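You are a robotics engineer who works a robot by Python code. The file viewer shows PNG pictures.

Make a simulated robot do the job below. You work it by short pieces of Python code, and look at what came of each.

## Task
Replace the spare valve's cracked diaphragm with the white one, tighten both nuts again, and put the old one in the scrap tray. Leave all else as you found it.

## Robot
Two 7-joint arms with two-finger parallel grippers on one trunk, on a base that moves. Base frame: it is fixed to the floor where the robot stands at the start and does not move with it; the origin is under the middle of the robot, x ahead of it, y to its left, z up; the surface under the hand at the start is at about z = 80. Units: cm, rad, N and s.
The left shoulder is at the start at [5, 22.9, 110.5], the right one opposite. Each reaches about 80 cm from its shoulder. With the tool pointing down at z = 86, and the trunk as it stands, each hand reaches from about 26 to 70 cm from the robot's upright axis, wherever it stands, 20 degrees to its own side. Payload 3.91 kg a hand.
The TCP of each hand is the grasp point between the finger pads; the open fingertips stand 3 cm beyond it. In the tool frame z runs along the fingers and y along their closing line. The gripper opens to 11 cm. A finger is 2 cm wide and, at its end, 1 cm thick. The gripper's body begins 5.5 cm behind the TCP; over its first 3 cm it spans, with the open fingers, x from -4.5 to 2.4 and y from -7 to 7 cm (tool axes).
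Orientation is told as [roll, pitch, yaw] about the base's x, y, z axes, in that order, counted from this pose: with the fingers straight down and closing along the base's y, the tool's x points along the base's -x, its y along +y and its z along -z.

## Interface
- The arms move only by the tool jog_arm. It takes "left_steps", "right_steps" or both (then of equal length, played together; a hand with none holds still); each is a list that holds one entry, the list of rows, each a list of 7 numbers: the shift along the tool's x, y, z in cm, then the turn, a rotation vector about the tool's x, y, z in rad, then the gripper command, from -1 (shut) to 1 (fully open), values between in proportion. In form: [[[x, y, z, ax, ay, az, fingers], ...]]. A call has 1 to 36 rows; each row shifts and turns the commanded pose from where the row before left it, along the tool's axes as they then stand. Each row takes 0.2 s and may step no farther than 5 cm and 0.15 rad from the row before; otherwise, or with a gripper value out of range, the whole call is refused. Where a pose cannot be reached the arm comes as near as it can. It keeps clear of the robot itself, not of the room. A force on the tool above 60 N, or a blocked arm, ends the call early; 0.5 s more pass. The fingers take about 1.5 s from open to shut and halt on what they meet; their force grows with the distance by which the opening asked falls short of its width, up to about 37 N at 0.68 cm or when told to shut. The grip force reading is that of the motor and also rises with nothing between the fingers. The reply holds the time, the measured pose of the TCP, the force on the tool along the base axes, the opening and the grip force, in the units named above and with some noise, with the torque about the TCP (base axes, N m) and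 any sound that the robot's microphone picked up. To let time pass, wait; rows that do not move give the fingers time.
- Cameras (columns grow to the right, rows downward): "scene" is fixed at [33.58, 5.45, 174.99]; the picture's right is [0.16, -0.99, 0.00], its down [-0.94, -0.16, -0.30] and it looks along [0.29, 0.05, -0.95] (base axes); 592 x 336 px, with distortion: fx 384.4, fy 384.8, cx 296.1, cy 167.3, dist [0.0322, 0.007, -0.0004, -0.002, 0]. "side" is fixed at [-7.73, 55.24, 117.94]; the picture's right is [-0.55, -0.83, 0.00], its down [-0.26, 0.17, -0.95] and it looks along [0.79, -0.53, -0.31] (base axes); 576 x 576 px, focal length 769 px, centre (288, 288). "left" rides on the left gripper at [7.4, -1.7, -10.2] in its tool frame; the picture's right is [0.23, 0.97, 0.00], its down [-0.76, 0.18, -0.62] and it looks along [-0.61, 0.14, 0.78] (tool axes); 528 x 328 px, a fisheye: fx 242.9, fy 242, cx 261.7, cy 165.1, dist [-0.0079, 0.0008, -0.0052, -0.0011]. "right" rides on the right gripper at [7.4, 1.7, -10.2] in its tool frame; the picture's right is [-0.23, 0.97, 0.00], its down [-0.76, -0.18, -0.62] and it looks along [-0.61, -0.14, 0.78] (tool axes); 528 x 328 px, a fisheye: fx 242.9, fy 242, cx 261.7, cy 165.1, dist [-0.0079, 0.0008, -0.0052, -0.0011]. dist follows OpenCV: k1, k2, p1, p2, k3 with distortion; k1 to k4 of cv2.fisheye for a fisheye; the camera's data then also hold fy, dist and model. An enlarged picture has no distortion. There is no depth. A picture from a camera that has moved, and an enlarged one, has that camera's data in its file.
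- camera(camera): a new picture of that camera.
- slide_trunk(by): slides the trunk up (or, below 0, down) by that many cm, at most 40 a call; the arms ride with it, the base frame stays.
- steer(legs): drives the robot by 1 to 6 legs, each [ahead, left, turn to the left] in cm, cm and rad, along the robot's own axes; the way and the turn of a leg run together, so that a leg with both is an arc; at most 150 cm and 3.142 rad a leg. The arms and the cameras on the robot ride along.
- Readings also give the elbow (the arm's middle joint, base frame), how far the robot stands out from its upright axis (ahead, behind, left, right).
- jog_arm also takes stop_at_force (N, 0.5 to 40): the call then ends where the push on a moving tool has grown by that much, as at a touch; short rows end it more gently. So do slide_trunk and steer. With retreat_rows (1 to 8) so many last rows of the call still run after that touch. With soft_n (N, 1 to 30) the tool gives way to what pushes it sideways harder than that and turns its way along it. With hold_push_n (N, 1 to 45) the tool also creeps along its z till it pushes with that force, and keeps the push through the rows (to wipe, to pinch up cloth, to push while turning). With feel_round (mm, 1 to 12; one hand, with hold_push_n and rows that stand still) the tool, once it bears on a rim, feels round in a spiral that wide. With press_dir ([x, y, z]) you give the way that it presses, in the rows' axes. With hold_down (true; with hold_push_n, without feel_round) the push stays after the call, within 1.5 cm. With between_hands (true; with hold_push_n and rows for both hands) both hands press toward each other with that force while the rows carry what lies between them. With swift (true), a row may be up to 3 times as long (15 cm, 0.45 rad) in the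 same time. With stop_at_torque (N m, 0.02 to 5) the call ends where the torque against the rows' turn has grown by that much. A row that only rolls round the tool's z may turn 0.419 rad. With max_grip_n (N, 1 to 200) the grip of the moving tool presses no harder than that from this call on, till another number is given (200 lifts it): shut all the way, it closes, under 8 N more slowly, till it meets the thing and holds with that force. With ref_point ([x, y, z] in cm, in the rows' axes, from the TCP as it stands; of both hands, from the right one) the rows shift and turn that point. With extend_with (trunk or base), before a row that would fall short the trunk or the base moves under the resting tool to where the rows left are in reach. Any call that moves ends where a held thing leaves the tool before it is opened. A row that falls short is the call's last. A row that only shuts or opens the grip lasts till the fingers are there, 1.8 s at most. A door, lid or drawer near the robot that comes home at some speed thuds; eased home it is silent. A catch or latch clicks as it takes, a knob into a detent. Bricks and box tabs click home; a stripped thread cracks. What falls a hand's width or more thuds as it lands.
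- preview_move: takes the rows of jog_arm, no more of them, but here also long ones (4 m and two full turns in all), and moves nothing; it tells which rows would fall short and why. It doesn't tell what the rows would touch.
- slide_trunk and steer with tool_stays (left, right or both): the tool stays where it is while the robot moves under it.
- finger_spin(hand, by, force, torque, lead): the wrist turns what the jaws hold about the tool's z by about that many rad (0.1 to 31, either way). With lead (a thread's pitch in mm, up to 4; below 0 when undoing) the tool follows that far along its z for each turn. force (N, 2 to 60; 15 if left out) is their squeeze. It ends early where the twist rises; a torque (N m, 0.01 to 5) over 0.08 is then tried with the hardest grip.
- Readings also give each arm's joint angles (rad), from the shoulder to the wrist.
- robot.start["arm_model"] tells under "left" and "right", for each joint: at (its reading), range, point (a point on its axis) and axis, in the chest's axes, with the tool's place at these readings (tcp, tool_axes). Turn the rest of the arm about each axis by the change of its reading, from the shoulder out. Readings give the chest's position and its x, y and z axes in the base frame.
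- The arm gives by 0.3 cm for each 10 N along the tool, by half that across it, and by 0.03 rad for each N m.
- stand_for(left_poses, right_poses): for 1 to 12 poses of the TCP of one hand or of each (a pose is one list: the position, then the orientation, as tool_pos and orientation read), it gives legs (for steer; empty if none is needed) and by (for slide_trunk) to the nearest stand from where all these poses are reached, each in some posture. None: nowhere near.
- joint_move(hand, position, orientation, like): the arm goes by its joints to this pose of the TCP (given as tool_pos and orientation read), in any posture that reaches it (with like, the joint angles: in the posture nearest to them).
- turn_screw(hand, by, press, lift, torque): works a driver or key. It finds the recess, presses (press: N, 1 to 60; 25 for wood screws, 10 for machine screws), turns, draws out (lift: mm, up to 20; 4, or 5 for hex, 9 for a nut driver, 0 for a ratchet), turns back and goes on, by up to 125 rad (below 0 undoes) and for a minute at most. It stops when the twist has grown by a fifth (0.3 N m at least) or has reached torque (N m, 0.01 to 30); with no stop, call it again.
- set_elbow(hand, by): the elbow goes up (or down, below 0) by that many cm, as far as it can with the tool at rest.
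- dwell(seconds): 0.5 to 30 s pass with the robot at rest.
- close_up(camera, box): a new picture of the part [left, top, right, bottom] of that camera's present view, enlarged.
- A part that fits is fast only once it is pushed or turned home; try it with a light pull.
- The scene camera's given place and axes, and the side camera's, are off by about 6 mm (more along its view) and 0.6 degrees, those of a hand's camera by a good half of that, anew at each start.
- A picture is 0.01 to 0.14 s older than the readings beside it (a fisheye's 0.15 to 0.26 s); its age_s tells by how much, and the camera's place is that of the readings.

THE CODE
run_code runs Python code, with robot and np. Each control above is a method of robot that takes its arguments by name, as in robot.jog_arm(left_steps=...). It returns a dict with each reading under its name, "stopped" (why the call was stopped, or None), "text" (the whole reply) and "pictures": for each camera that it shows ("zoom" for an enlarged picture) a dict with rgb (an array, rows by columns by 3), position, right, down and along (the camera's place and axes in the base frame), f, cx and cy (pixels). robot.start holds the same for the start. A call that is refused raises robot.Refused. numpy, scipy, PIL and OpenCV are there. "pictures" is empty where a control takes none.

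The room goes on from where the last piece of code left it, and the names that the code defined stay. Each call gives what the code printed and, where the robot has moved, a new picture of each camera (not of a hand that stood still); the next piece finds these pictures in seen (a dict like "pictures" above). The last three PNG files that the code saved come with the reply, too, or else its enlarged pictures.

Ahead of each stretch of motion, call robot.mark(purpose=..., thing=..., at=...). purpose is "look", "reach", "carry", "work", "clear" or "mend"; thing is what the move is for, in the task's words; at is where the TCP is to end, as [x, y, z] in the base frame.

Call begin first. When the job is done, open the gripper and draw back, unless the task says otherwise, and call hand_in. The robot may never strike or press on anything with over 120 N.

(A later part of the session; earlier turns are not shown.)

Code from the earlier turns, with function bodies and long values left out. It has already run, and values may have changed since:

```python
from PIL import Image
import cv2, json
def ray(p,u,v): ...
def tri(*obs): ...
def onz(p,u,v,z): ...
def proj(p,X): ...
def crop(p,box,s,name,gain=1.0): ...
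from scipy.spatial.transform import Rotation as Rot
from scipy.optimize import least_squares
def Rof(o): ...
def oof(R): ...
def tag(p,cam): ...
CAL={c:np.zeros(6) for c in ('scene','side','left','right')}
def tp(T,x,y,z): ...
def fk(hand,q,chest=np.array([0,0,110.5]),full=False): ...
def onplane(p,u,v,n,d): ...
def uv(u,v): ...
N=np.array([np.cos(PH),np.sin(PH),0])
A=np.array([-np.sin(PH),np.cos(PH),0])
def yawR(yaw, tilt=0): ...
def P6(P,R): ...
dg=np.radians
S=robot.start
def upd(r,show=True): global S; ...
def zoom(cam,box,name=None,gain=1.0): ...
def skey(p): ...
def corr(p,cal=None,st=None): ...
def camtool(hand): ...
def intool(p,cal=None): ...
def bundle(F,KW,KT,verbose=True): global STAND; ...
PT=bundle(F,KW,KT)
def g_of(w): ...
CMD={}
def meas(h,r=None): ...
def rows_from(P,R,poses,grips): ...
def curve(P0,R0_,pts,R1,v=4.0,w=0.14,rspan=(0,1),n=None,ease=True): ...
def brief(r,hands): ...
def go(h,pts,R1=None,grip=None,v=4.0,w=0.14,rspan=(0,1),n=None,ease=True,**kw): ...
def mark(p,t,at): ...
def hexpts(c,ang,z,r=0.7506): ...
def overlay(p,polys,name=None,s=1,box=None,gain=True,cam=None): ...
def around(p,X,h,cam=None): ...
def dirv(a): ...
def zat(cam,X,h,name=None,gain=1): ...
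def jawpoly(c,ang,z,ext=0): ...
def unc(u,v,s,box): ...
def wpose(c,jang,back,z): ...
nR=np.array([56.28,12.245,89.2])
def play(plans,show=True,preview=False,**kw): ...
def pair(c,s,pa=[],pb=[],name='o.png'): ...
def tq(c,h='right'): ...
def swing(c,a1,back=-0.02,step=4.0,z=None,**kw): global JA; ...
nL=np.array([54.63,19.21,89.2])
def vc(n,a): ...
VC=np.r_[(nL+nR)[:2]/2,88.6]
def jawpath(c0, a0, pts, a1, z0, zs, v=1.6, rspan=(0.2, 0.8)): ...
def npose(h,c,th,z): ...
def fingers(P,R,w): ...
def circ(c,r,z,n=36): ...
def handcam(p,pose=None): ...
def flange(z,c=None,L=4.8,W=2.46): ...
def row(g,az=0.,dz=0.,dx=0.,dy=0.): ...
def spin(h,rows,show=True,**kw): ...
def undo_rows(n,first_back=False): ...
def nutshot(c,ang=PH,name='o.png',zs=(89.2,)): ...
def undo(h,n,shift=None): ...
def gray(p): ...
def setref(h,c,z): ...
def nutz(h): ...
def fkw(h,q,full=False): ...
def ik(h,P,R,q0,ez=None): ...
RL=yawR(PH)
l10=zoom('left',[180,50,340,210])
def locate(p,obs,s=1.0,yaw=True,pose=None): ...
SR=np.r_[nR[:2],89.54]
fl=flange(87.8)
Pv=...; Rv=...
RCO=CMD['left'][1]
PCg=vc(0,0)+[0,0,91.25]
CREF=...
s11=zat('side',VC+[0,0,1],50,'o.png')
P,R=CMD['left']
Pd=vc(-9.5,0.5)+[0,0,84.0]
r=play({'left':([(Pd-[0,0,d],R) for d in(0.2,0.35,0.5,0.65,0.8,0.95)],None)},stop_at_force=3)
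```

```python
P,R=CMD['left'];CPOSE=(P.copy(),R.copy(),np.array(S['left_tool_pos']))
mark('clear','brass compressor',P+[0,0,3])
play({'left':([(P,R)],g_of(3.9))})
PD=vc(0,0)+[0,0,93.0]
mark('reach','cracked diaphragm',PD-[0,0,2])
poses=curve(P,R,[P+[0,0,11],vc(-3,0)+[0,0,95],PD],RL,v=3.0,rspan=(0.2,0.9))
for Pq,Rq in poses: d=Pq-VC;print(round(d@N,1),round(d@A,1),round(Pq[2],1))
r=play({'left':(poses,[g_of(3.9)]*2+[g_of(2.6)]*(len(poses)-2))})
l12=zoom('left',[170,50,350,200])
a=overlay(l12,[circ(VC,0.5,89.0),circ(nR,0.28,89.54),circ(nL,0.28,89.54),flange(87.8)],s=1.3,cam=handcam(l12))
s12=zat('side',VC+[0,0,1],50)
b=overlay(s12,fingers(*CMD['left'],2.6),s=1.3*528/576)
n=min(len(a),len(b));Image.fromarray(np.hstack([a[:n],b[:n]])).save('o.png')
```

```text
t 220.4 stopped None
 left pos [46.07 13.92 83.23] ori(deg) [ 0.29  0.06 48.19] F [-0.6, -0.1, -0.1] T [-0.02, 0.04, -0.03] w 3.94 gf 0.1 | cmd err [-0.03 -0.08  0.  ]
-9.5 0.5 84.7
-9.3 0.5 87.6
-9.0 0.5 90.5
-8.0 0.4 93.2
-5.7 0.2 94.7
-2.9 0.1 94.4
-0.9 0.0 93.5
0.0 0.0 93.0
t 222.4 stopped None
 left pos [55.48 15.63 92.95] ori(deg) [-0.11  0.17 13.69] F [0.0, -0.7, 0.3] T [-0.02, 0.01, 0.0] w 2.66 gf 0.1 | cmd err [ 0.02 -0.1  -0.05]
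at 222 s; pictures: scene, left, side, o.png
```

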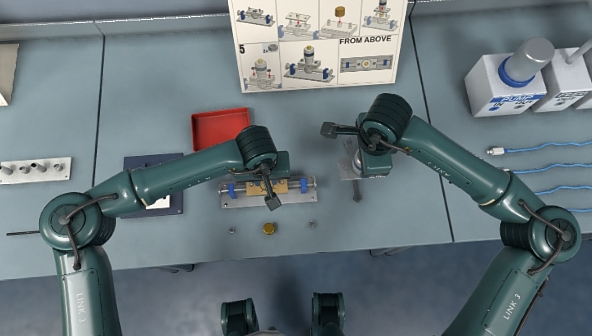

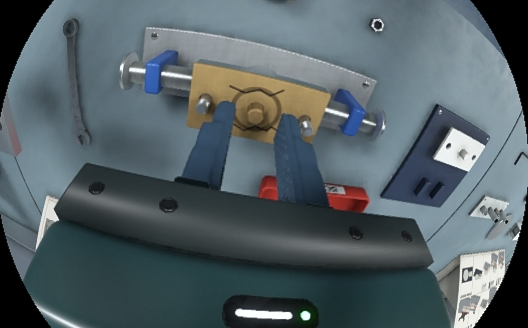

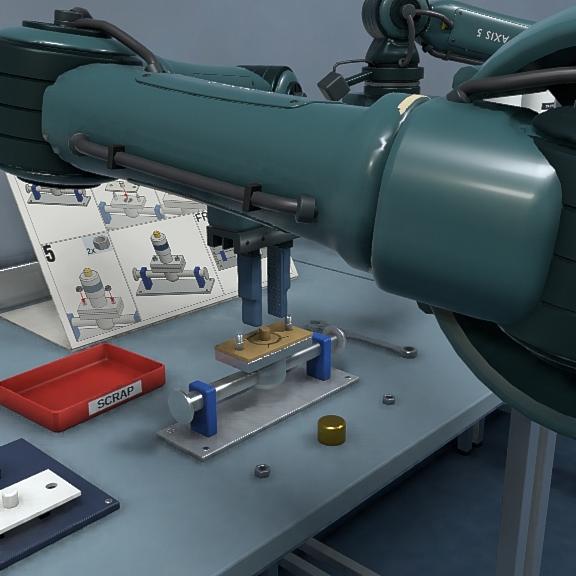

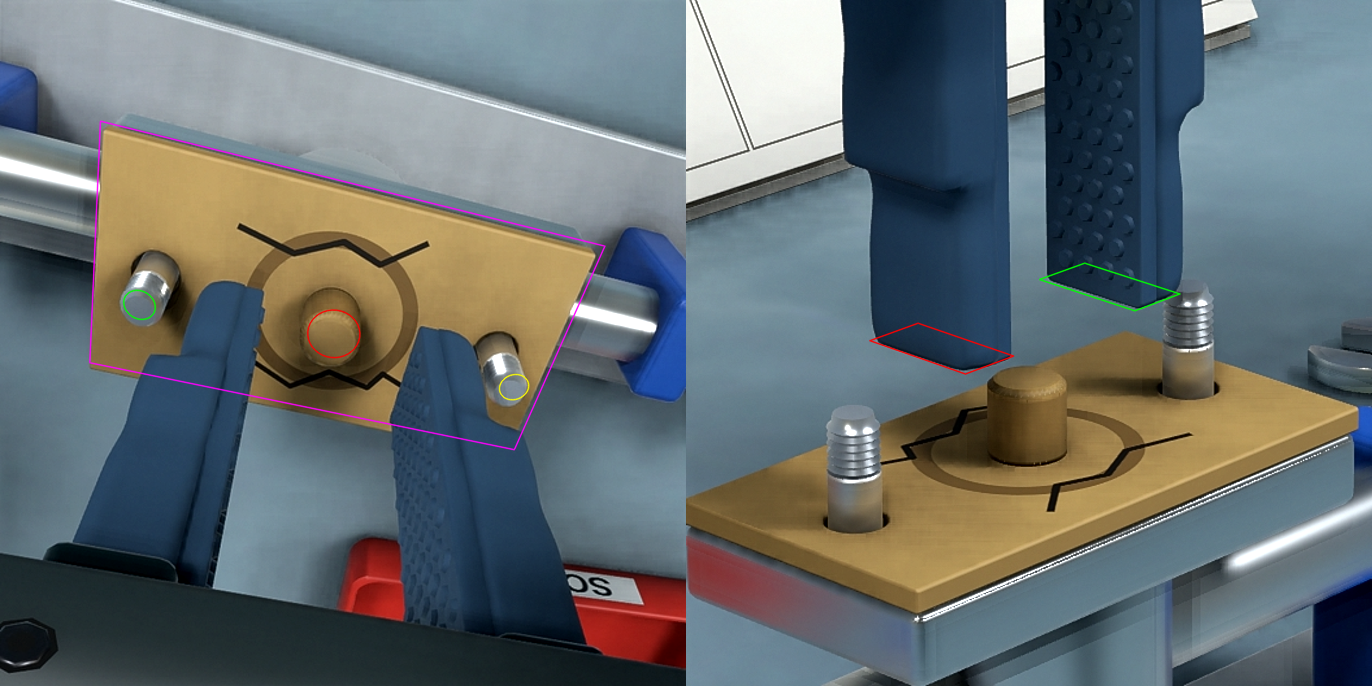

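```python
PDg=vc(0,0)+[0,0,91.05]
r=go('left',[PDg],RL,v=0.7,ease=False,stop_at_force=5)
GB=g_of(0.65)
if not r['stopped']:
    r=play({'left':([(PDg,RL)]*3,GB)})
    DREF=dict(img=zoom('left',[170,50,350,200]),P=np.array(S['left_tool_pos']))
    mark('carry','cracked diaphragm off the valve',PDg+[0,0,2.8])
    r=play({'left':([(PDg+[0,0,d],RL) for d in(0.2,0.6,1.1,1.6,2.1,2.5,2.8,2.8,2.8)],None)},stop_at_force=14)
    print(r.get('left_mean force'))
DREF['up']=zoom('left',[170,40,350,190],'l13.png')
s13=zat('side',VC+[0,0,0.5],60,'o.png')
```

```text
t 223.7 stopped None
 left pos [55.4  15.45 90.94] ori(deg) [-0.06 -0.06 13.75] F [-0.5, -0.1, 0.1] T [0.05, 0.0, -0.02] w 2.66 gf 0.1 | cmd err [-0.05 -0.28 -0.11]
t 225.5 stopped None
 left pos [55.41 15.5  90.92] ori(deg) [ 0.11  0.   13.81] F [-0.3, 0.8, 0.2] T [-0.01, -0.04, 0.0] w 1.07 gf 19.1 | cmd err [-0.05 -0.23 -0.13]
t 227.4 stopped None
 left pos [55.42 15.59 93.92] ori(deg) [ 0.06  0.17 13.69] F [0.5, -0.2, -0.2] T [0.0, -0.01, 0.01] w 1.07 gf 19.4 | cmd err [-0.03 -0.14  0.07]
[0.15, 0.44, -0.36]
at 227 s; pictures: scene, left, side, l13.png, o.png
```

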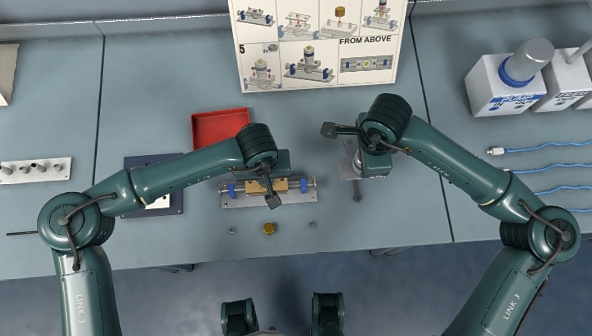

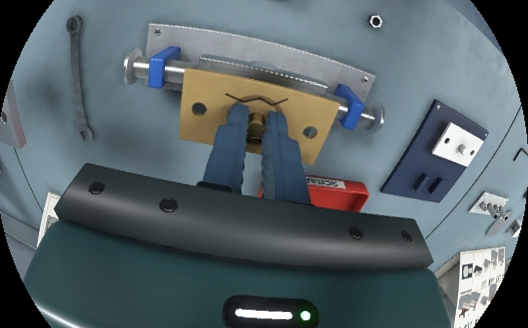

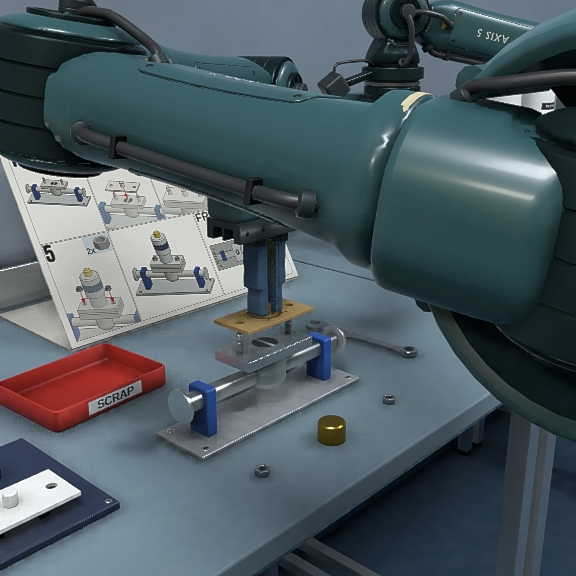

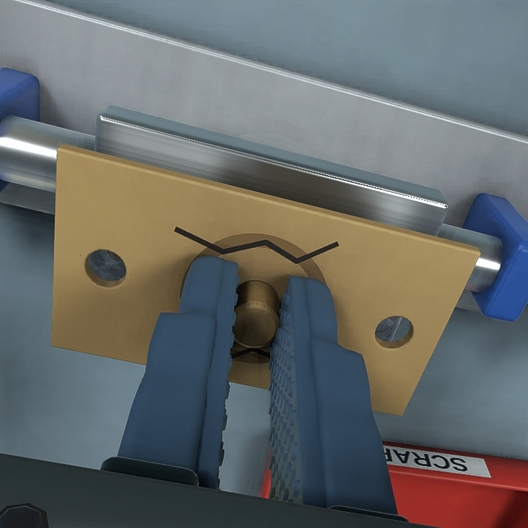

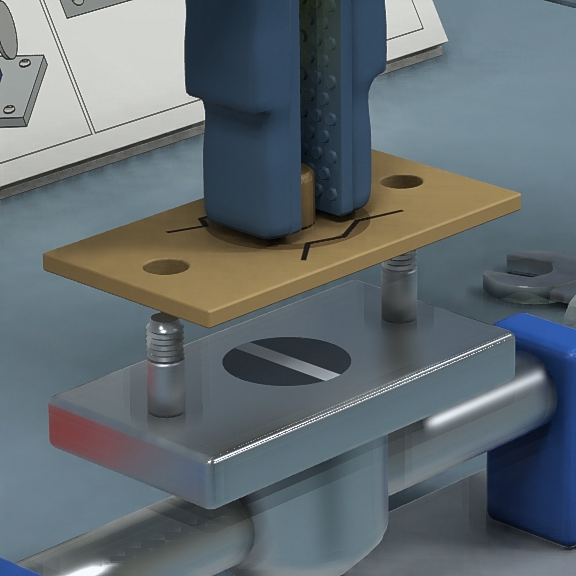

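```python
DREF['upside']=s13
P,R=CMD['left'];RAIL=np.array([56.53,45.75,0]);Pd=RAIL+[0,0,86.1]
mark('carry','cracked diaphragm to the free rails',Pd-[0,0,0.75])
go('left',[vc(1,10)+[0,0,95],Pd-3*A+[0,0,6],Pd],v=3.8)
l14=zoom('left',[150,10,370,200])
overlay(l14,[[PT[k]] for k in('wHR','wHL','wB','mNR','mNL')],'o.png',s=1.5,cam=handcam(l14))
```

```text
t 230.2 stopped None
 left pos [56.4  45.62 86.18] ori(deg) [-0.06  0.29 13.69] F [0.4, 1.1, -0.3] T [-0.03, -0.03, -0.02] w 1.07 gf 19.0 | cmd err [-0.13 -0.13  0.08]
at 230 s; pictures: scene, left, side, o.png
```

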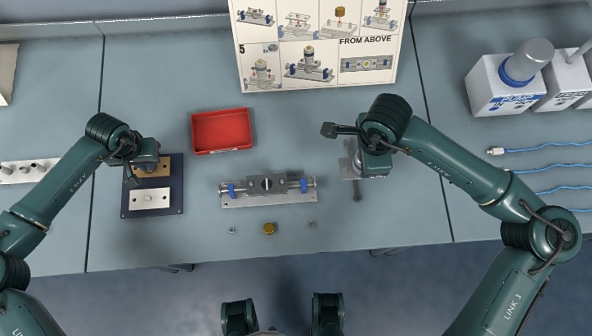

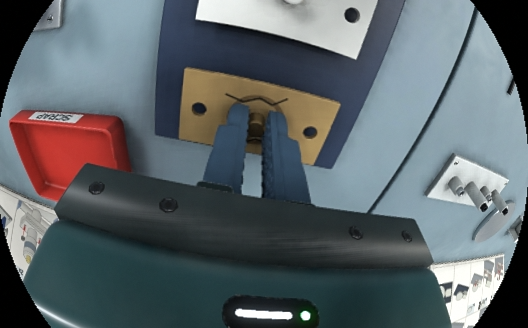

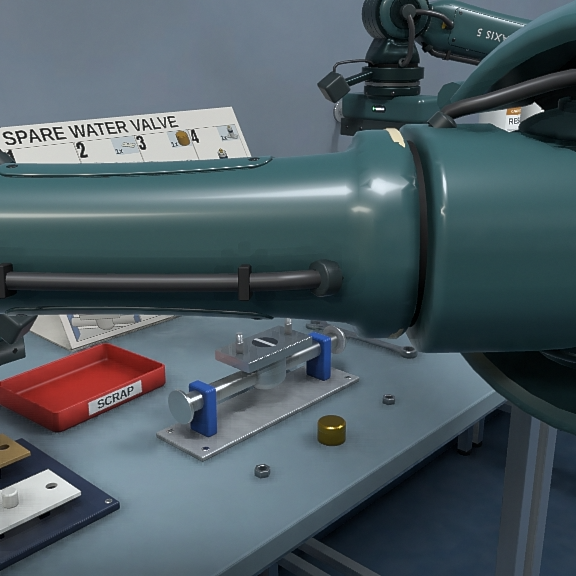

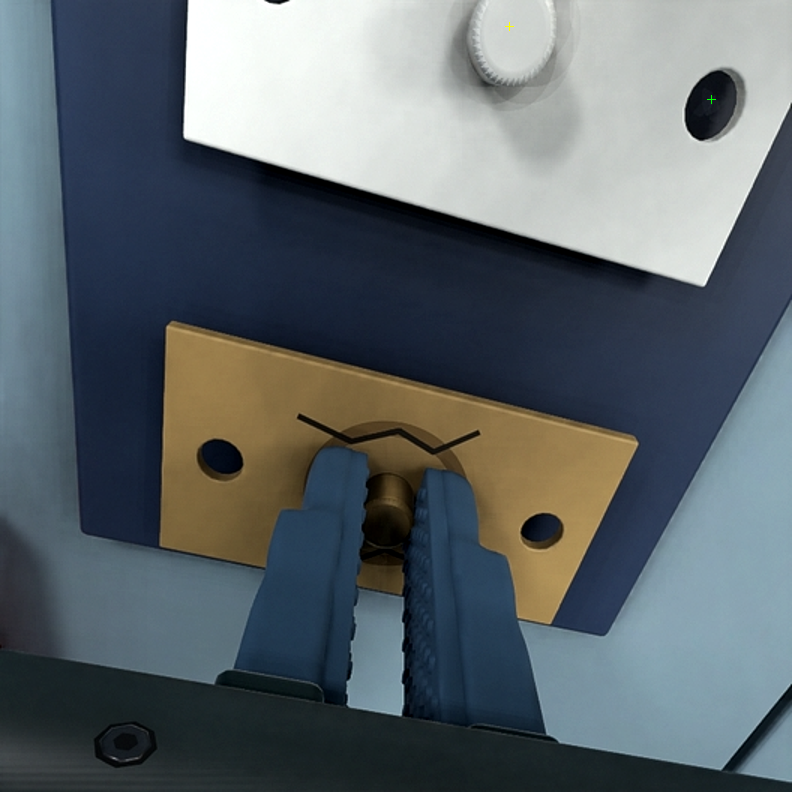

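```python
r=play({'left':([(Pd-[0,0,d],R) for d in(0.3,0.5,0.65,0.8,0.95,1.1)],None)},stop_at_force=3)
P,R=CMD['left'];OPOSE=(P.copy(),R.copy(),np.array(S['left_tool_pos']))
mark('clear','cracked diaphragm',P+[0,0,2])
play({'left':([(P,R)],g_of(2.6))})
WC=np.array([48.80,43.92,0]);Pn=WC+[0,0,87.2]
mark('reach','white diaphragm',WC+[0,0,85.4])
go('left',[P+[0,0,3.2],Pn+2*N+[0,0,1.3],Pn],v=2.2)
l15=zoom('left',[170,50,350,200])
overlay(l15,[circ(PT['wB'],0.5,83.3),circ(PT['wHR'],0.5,82.14),circ(PT['wHL'],0.5,82.14),[PT[k] for k in('wNR','wFR','wFL','wNL')]],'o.png',s=1.5,cam=handcam(l15))
```

```text
t 231.8 stopped stopped in row 5 (left hand): the force on the tool changed by as much as was asked; the commanded pose now lies on the row's line, as far along as the tool got
 left pos [56.43 45.59 85.56] ori(deg) [-0.06  0.29 13.69] F [-0.9, 0.5, 0.7] T [0.01, -0.02, 0.0] w 1.07 gf 19.1 | cmd err [-0.1  -0.16  0.04]
t 232.3 stopped None
 left pos [56.45 45.58 85.54] ori(deg) [-0.06  0.29 13.69] F [-0.7, 0.0, -0.2] T [-0.03, 0.01, 0.03] w 2.57 gf 0.0 | cmd err [-0.08 -0.17  0.02]
t 234.0 stopped None
 left pos [48.65 43.77 87.36] ori(deg) [ 0.   -0.29 13.58] F [-0.1, -0.2, 0.0] T [-0.01, 0.0, -0.01] w 2.57 gf 0.1 | cmd err [-0.15 -0.15  0.16]
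at 234 s; pictures: scene, left, side, o.png
```

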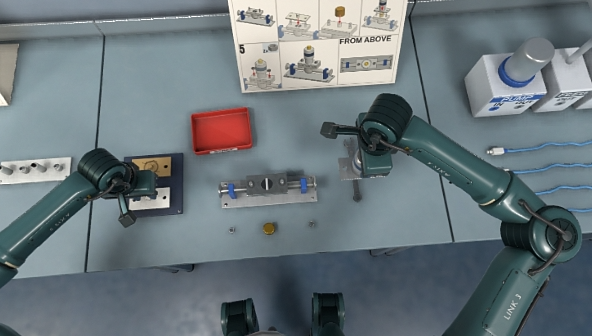

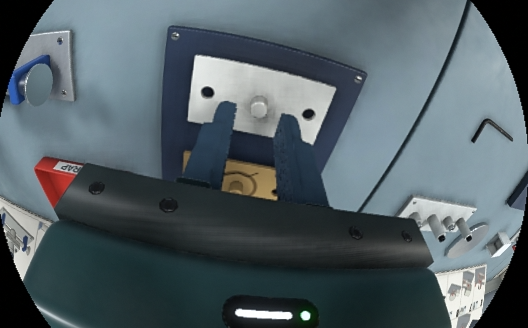

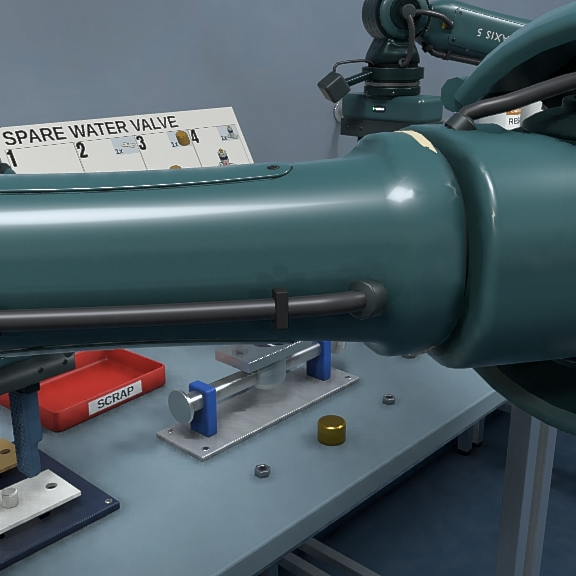

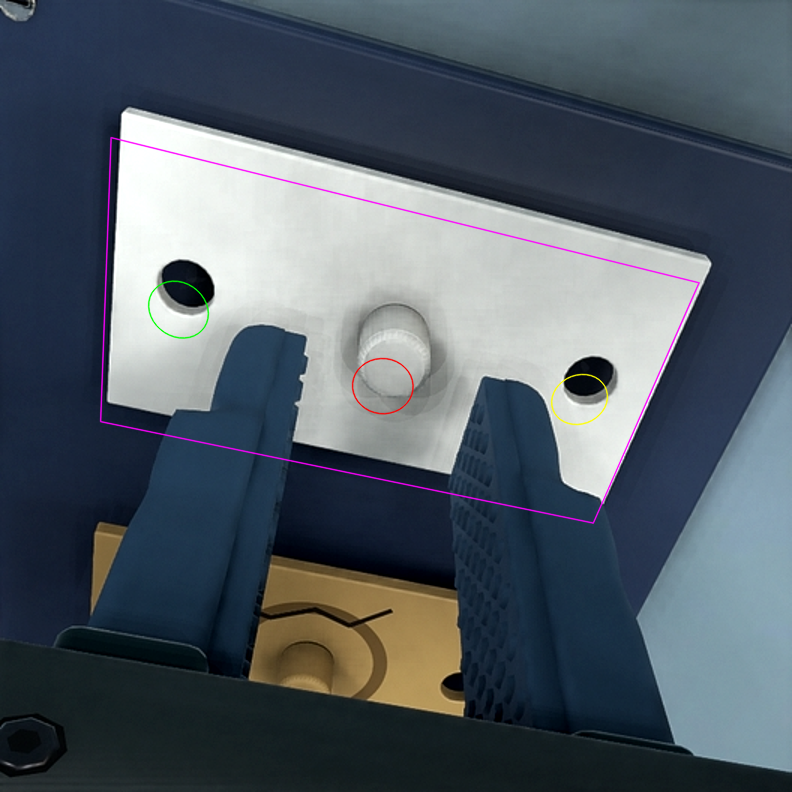

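```python
Pv,Rv=locate(l15,[(PT['wHR'],186,287),(PT['wHL'],591,380),(PT['wNR'],122,114),(PT['wNL'],711,264),(PT['wFR'],107,402),(PT['wB'],394,367),(PT['mNR'],17,3)],1.5)
s14=zoom('side',[0,420,110,530])
overlay(s14,fingers(Pv,Rv,2.57)[1:]+[circ(PT['wB'],0.5,83.3),circ(PT['wHR'],0.5,82.14)],'o.png',s=1.3)
```

```text
offset [ 0.34 -0.03  0.14] rot [-0.   -0.    0.11] res [ 1.13  1.62 -0.8   1.39 -0.44 -0.35 -0.14 -0.99  0.96  0.48 -0.58 -0.82 -0.03 -1.05]
at 234 s; pictures: o.png
```

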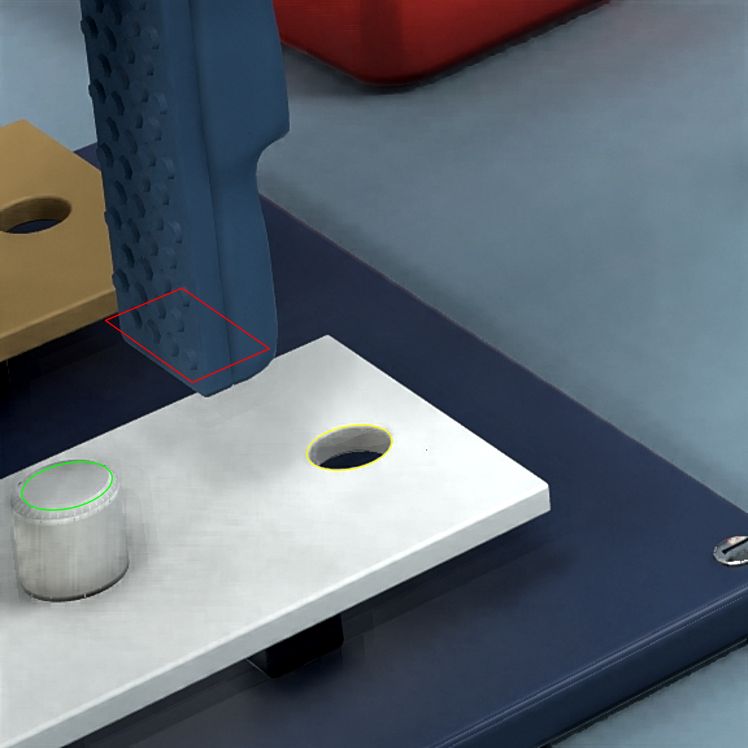

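```python
r=upd(robot.dwell(seconds=0.5),False);brief(r,['left'])
l16=zoom('left',[170,50,350,200])
print(cv2.phaseCorrelate(gray(l15)[50:200,60:480],gray(l16)[50:200,60:480]),l15['age_s'],l16['age_s'])
overlay(l16,[circ(PT['wB'],0.5,83.3),circ(PT['wHR'],0.5,82.14),circ(PT['wHL'],0.5,82.14),[PT[k] for k in('wNR','wFR','wFL','wNL')]],'o.png',s=1.5,cam=handcam(l16))
```

```text
t 234.5 stopped None
 left pos [48.7  43.78 87.37] ori(deg) [ 0.   -0.17 13.69] F [0.9, 1.0, -0.3] T [0.03, -0.01, 0.02] w 2.57 gf 0.0 | cmd err [-0.1  -0.14  0.17]
((-1.8429697855677887, 15.047055036044775), 0.665113955721443) 0.2 0.208
at 235 s; pictures: scene, side, o.png
```

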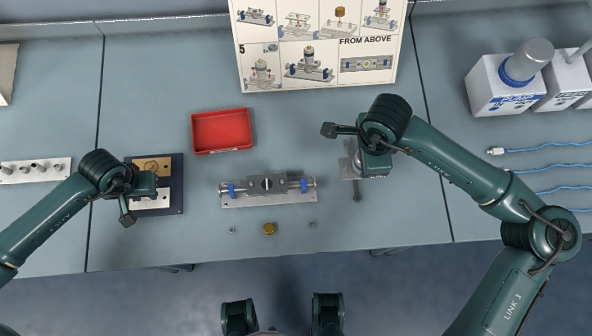

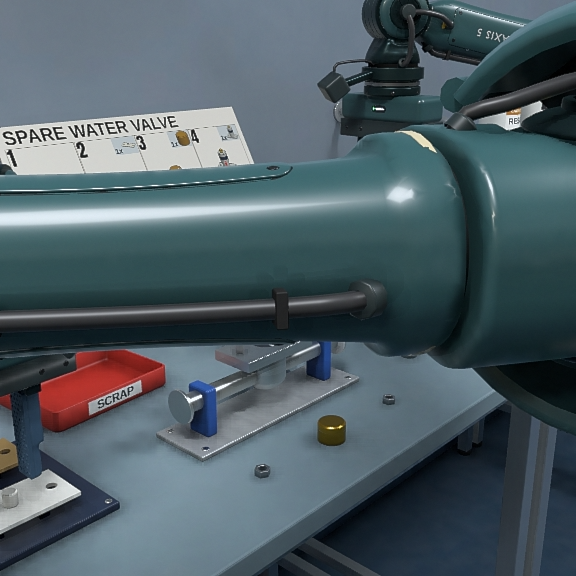

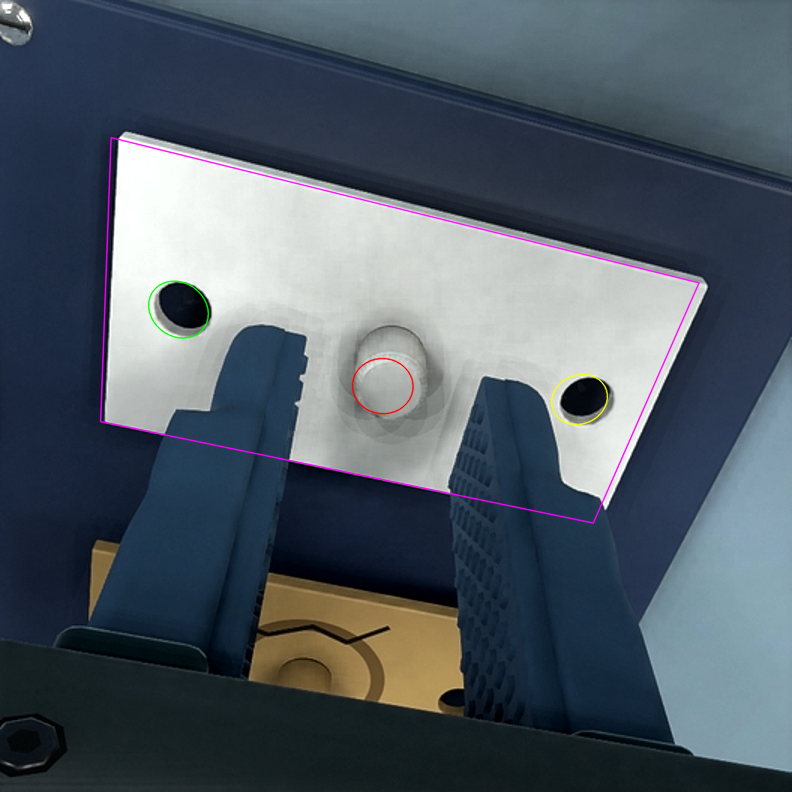

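```python
Pv,Rv=locate(l16,[(PT['wHR'],183,309),(PT['wHL'],587,400),(PT['wNR'],119,138),(PT['wNL'],708,286),(PT['wFR'],105,421),(PT['wB'],391,389),(PT['mNR'],15,24)],1.5)
CMD['left']=(np.r_[Pv[:2],CMD['left'][0][2]],CMD['left'][1])
Pg=np.array([48.78,43.89,85.42])
r=go('left',[Pg+[0,0,1],Pg],RL,v=0.7,ease=False,stop_at_force=5)
if not r['stopped']:
    r=play({'left':([(Pg,RL)]*3,GB)})
    l17=zoom('left',[170,50,350,200])
    Image.fromarray(np.hstack([l17['rgb'],DREF['img']['rgb']])).save('o.png')
```

```text
offset [ 0.06 -0.11 -0.07] rot [ 0.   -0.02  0.22] res [ 1.3   0.88 -0.17  1.55 -0.24 -0.81 -0.29 -0.79  0.46  0.47 -0.59 -0.99 -0.37 -0.03]
t 235.7 stopped None
 left pos [48.7  43.86 85.54] ori(deg) [ 0.   -0.17 13.58] F [0.0, -0.8, -0.3] T [-0.02, 0.0, 0.0] w 2.57 gf 0.1 | cmd err [-0.08 -0.03  0.12]
t 237.6 stopped None
 left pos [48.71 43.88 85.55] ori(deg) [ 0.11  0.06 13.52] F [-0.5, -0.1, -0.4] T [-0.01, 0.02, 0.02] w 1.1 gf 19.7 | cmd err [-0.07 -0.01  0.13]
at 238 s; pictures: scene, left, side, o.png
```

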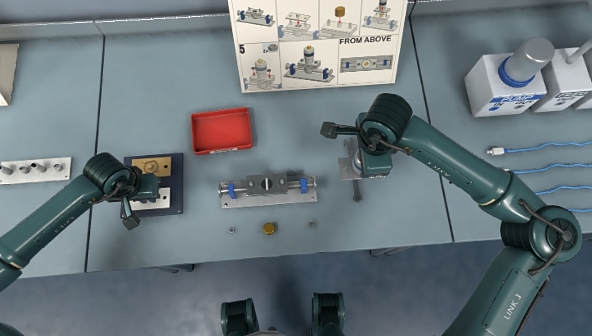

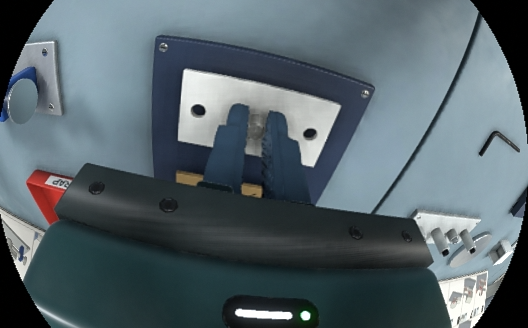

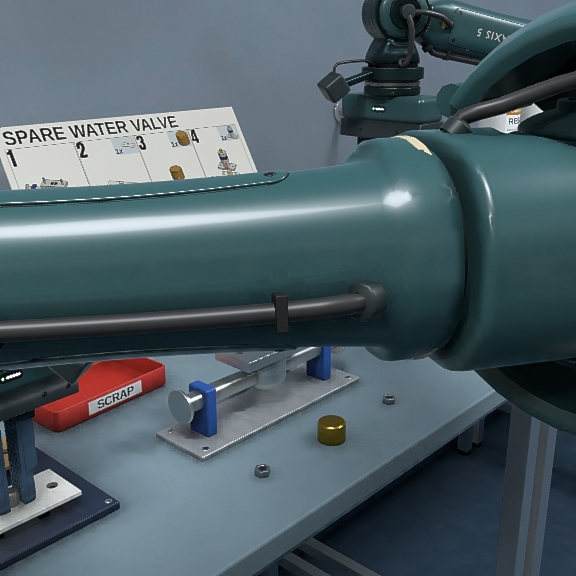

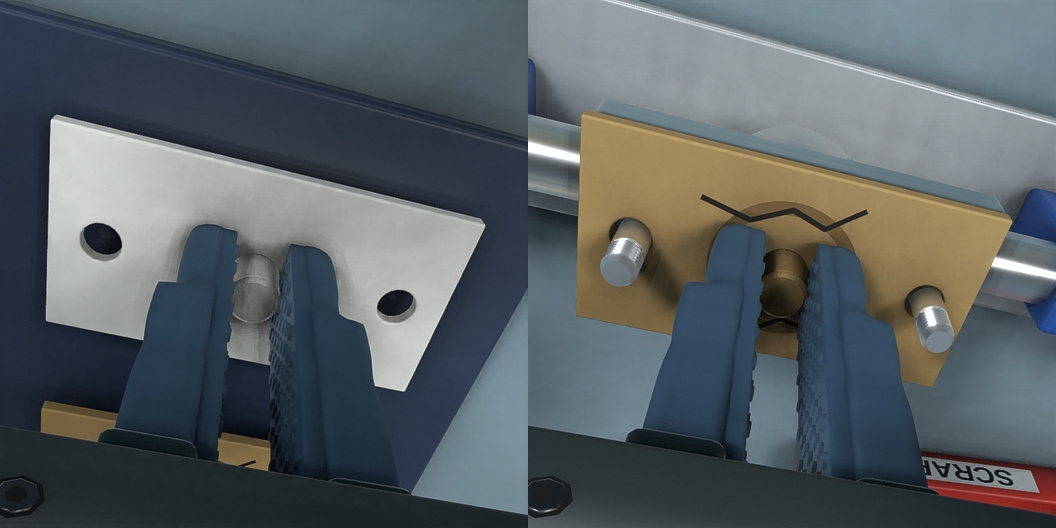

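```python
P,R=CMD['left'];Pu=vc(0,0)+[0,0,93.65]
poses=curve(P,R,[P+[0,0,7],vc(-1.5,14)+[0,0,95.5],vc(0,2)+[0,0,95],Pu],RL,v=3.8)
for Pq,Rq in poses: d=Pq-VC;print(round(d@N,1),round(d@A,1),round(Pq[2],1))
mark('carry','white diaphragm onto the valve',Pu-[0,0,2.6])
r=play({'left':(poses+[poses[-1]]*2,None)})
l18=zoom('left',[170,40,350,190]);s18=zat('side',VC+[0,0,0.5],60)
Image.fromarray(np.hstack([l18['rgb'],cv2.resize(s18['rgb'],(528,528))])).save('o.png')
```

```text
0.1 28.8 87.2
-0.1 27.5 90.5
-0.4 24.8 92.8
-0.7 21.5 94.0
-1.0 17.9 94.6
-1.1 14.4 95.1
-1.0 10.8 95.3
-0.7 7.3 95.2
-0.3 3.7 94.9
-0.0 1.1 94.2
0.0 0.0 93.6
t 240.4 stopped None
 left pos [55.25 15.88 93.86] ori(deg) [ 0.06 -0.11 13.75] F [-0.6, 0.7, 0.1] T [0.01, 0.01, 0.01] w 1.1 gf 19.1 | cmd err [-0.2   0.15  0.21]
at 240 s; pictures: scene, left, side, o.png
```

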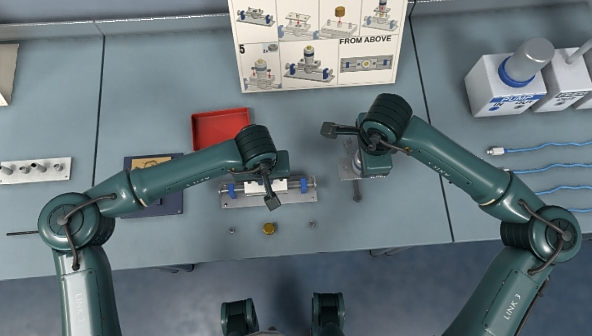

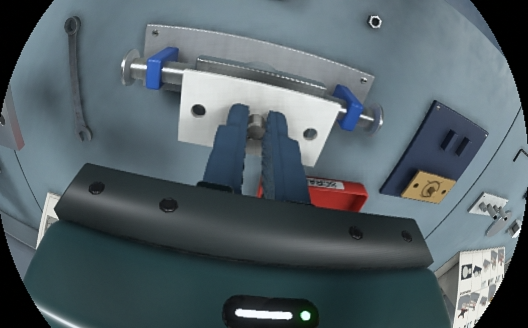

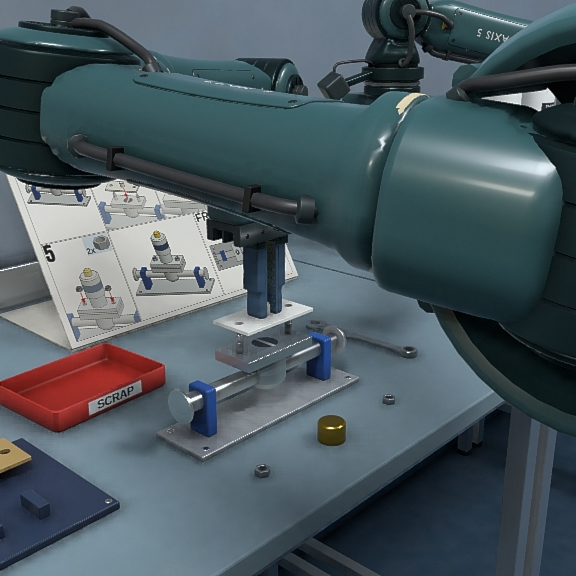

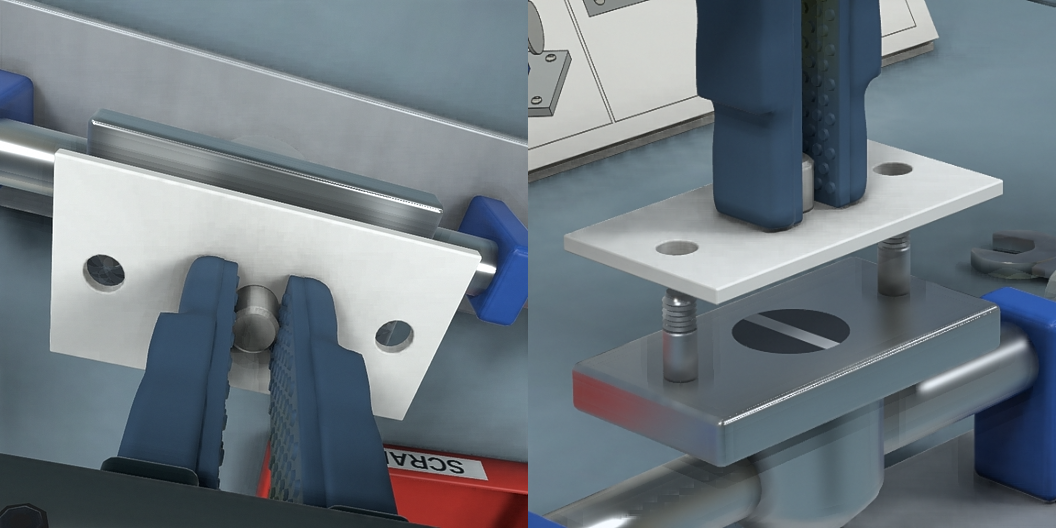

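```python
Pq=vc(0,-0.09)
poses=[(Pq+[0,0,z],RL) for z in(93.4,93.0,92.6,92.2,91.8,91.4,91.15,91.0,90.85,90.7,90.55)]
r=play({'left':(poses,None)},stop_at_force=4)
l18=zoom('left',[170,40,350,190]);s18=zat('side',VC+[0,0,0.5],60)
Image.fromarray(np.hstack([l18['rgb'],cv2.resize(s18['rgb'],(528,528))])).save('o.png')
```

```text
t 243.2 stopped stopped in row 11 (left hand): the force on the tool changed by as much as was asked; the commanded pose now lies on the row's line, as far along as the tool got
 left pos [55.42 15.58 91.05] ori(deg) [ 0.06 -0.11 13.75] F [-0.7, -0.4, 0.5] T [0.02, 0.01, -0.02] w 1.1 gf 18.8 | cmd err [-0.06 -0.06  0.1 ]
at 243 s; pictures: scene, left, side, o.png
```

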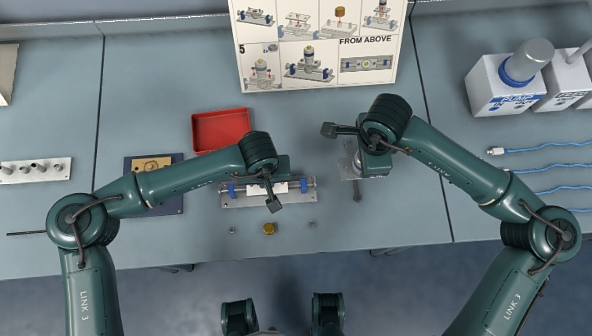

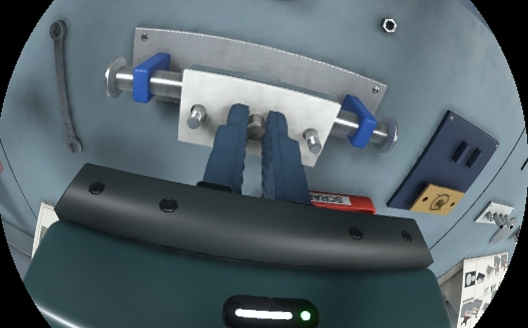

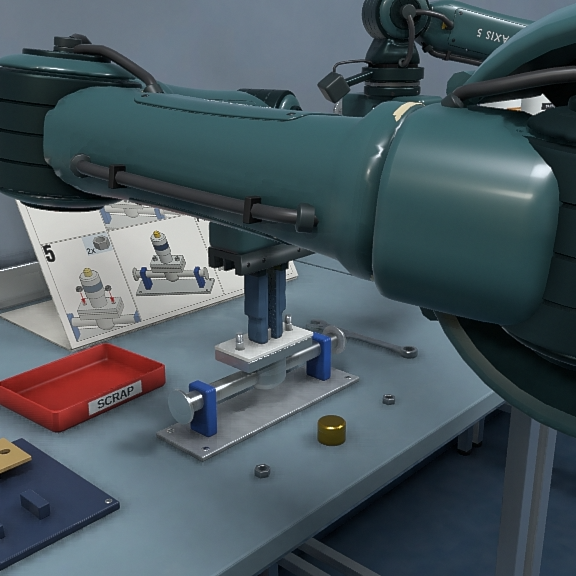

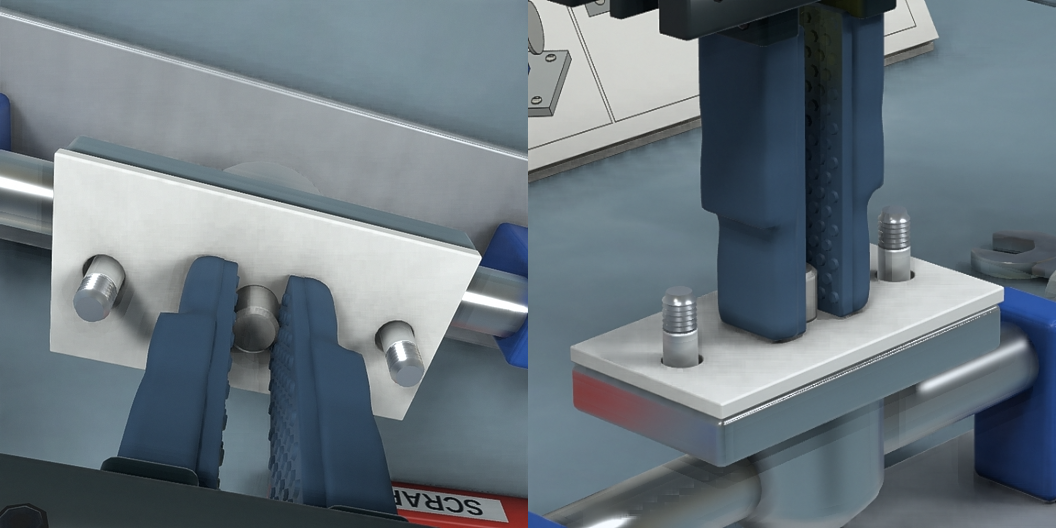

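```python
P,R=CMD['left']
mark('clear','white diaphragm',P+[0,0,3])
play({'left':([(P,R)],g_of(2.6))})
Pc,Rc_=CPOSE[0],CPOSE[1]
poses=curve(P,R,[P+[0,0,3.6],vc(-6,0.4)+[0,0,95.2],Pc+[0,0,9],Pc+[0,0,2.4]],Rc_,v=3.0,rspan=(0.15,0.8))
for Pq,Rq in poses: d=Pq-VC;print(round(d@N,1),round(d@A,1),round(Pq[2],1))
mark('reach','brass compressor',Pc)
r=play({'left':(poses+[poses[-1]]*2,[g_of(2.6)]*2+[g_of(4.0)]*len(poses))})
l19=zoom('left',[200,50,320,170])
overlay(l19,[circ(Pc,1.25,82.0),circ(Pc,1.4,80.0)],'o.png',s=1.3,cam=handcam(l19))
sw=zat('side',VC+[0,0,0.],50,'sw.png')
```

```text
t 243.8 stopped None
 left pos [55.43 15.73 90.84] ori(deg) [ 0.06 -0.11 13.75] F [0.0, -0.3, -0.8] T [-0.01, -0.01, 0.0] w 2.59 gf 0.0 | cmd err [-0.05  0.09 -0.11]
-0.2 -0.1 92.4
-1.9 0.1 94.6
-4.7 0.3 94.9
-7.3 0.4 94.0
-8.9 0.5 91.7
-9.4 0.5 88.9
-9.5 0.5 86.7
-9.5 0.5 85.6
t 246.1 stopped None
 left pos [46.05 14.1  85.66] ori(deg) [-0.06 -0.34 48.07] F [-0.5, 0.3, 0.6] T [-0.02, 0.01, -0.04] w 3.99 gf 0.1 | cmd err [-0.05  0.1   0.03]
at 246 s; pictures: scene, left, side, o.png, sw.png
```

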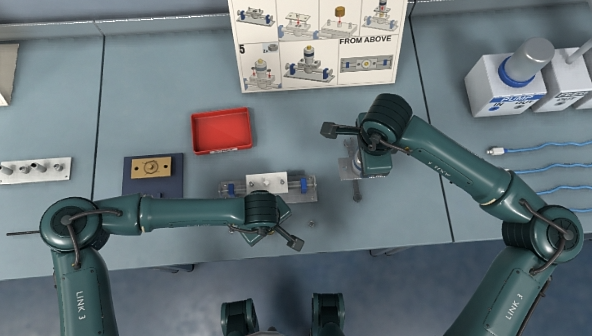

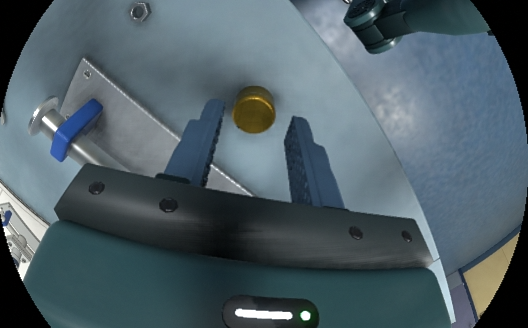

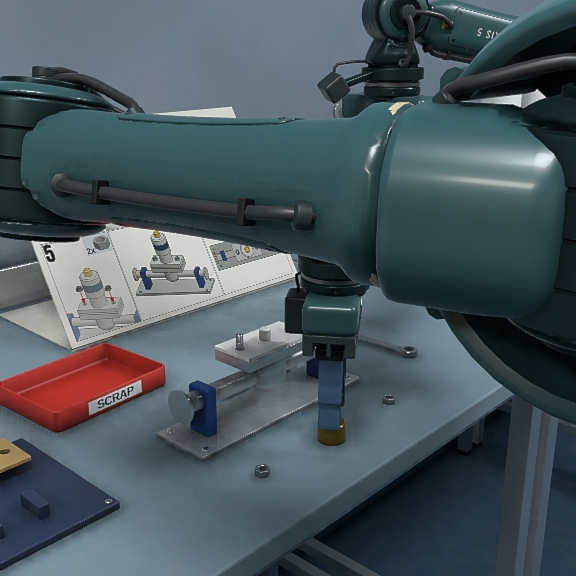

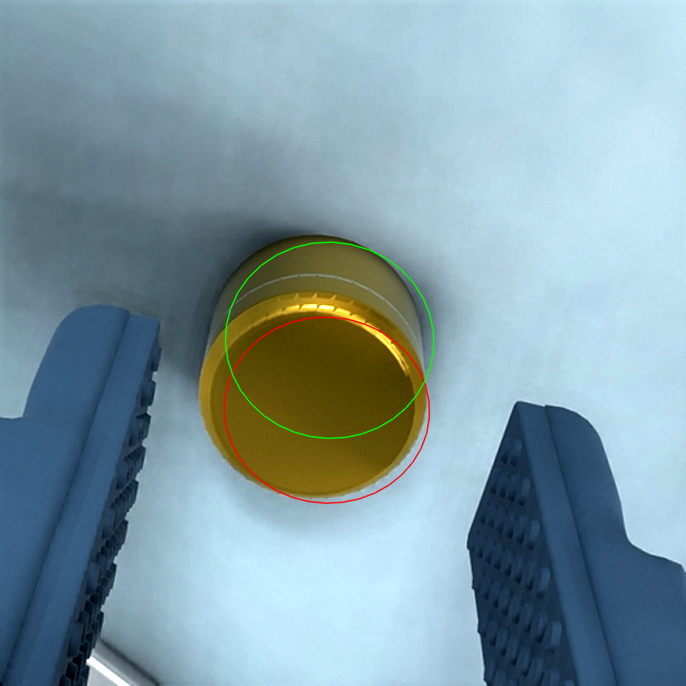

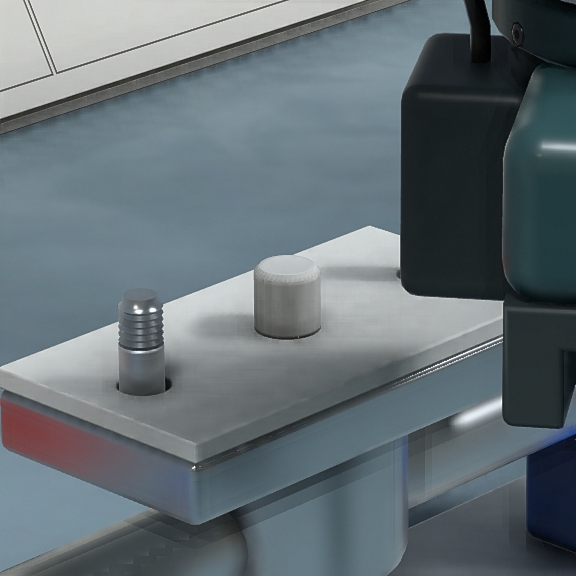

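```python
P,R=CMD['left']
CMD['left']=(P-R@[0.05,-0.18,0],R)
Pg=Pc+[0,0,0.1]
r=go('left',[Pg+[0,0,1.2],Pg],v=0.9,ease=False,stop_at_force=5)
if not r['stopped']:
    r=play({'left':([(Pg,R)]*3,g_of(2.35))})
    l20=zoom('left',[200,70,320,190])
    Pu=vc(0,0)+[0,0,93.0]
    poses=curve(Pg,R,[Pg+[0,0,11],vc(-3,0)+[0,0,94.5],Pu],R,v=3.0)
    for Pq,Rq in poses: d=Pq-VC;print(round(d@N,1),round(d@A,1),round(Pq[2],1))
    mark('carry','brass compressor onto the boss',Pu-[0,0,1.8])
    r=play({'left':(poses+[poses[-1]]*2,None)})
    l21=zoom('left',[190,40,330,180]);s21=zat('side',VC+[0,0,1],50)
    Image.fromarray(np.vstack([np.hstack([l21['rgb'],cv2.resize(s21['rgb'],(528,528))]),np.hstack([l20['rgb'],CREF['img']['rgb']])])).save('o.png')
```

```text
t 247.4 stopped None
 left pos [46.18 14.03 83.43] ori(deg) [ 0.06 -0.34 48.07] F [0.2, 0.3, -0.4] T [0.0, -0.03, -0.01] w 3.99 gf 0.1 | cmd err [0.08 0.03 0.1 ]
t 248.3 stopped None
 left pos [46.1  13.88 83.4 ] ori(deg) [ 0.11 -0.23 48.53] F [-0.7, 0.0, -0.6] T [0.0, 0.05, -0.01] w 2.75 gf 18.0 | cmd err [-0.   -0.12  0.07]
-9.5 0.5 84.8
-9.3 0.5 87.6
-9.0 0.5 90.4
-8.1 0.4 93.1
-5.8 0.2 94.4
-2.9 0.1 94.1
-0.9 0.0 93.4
0.0 0.0 93.0
t 250.4 stopped None
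 left pos [55.52 15.64 92.98] ori(deg) [ 0.11 -0.23 48.3 ] F [-0.4, 0.3, -0.8] T [-0.01, 0.02, -0.02] w 2.75 gf 17.9 | cmd err [ 0.07 -0.09 -0.02]
at 250 s; pictures: scene, left, side, o.png
```

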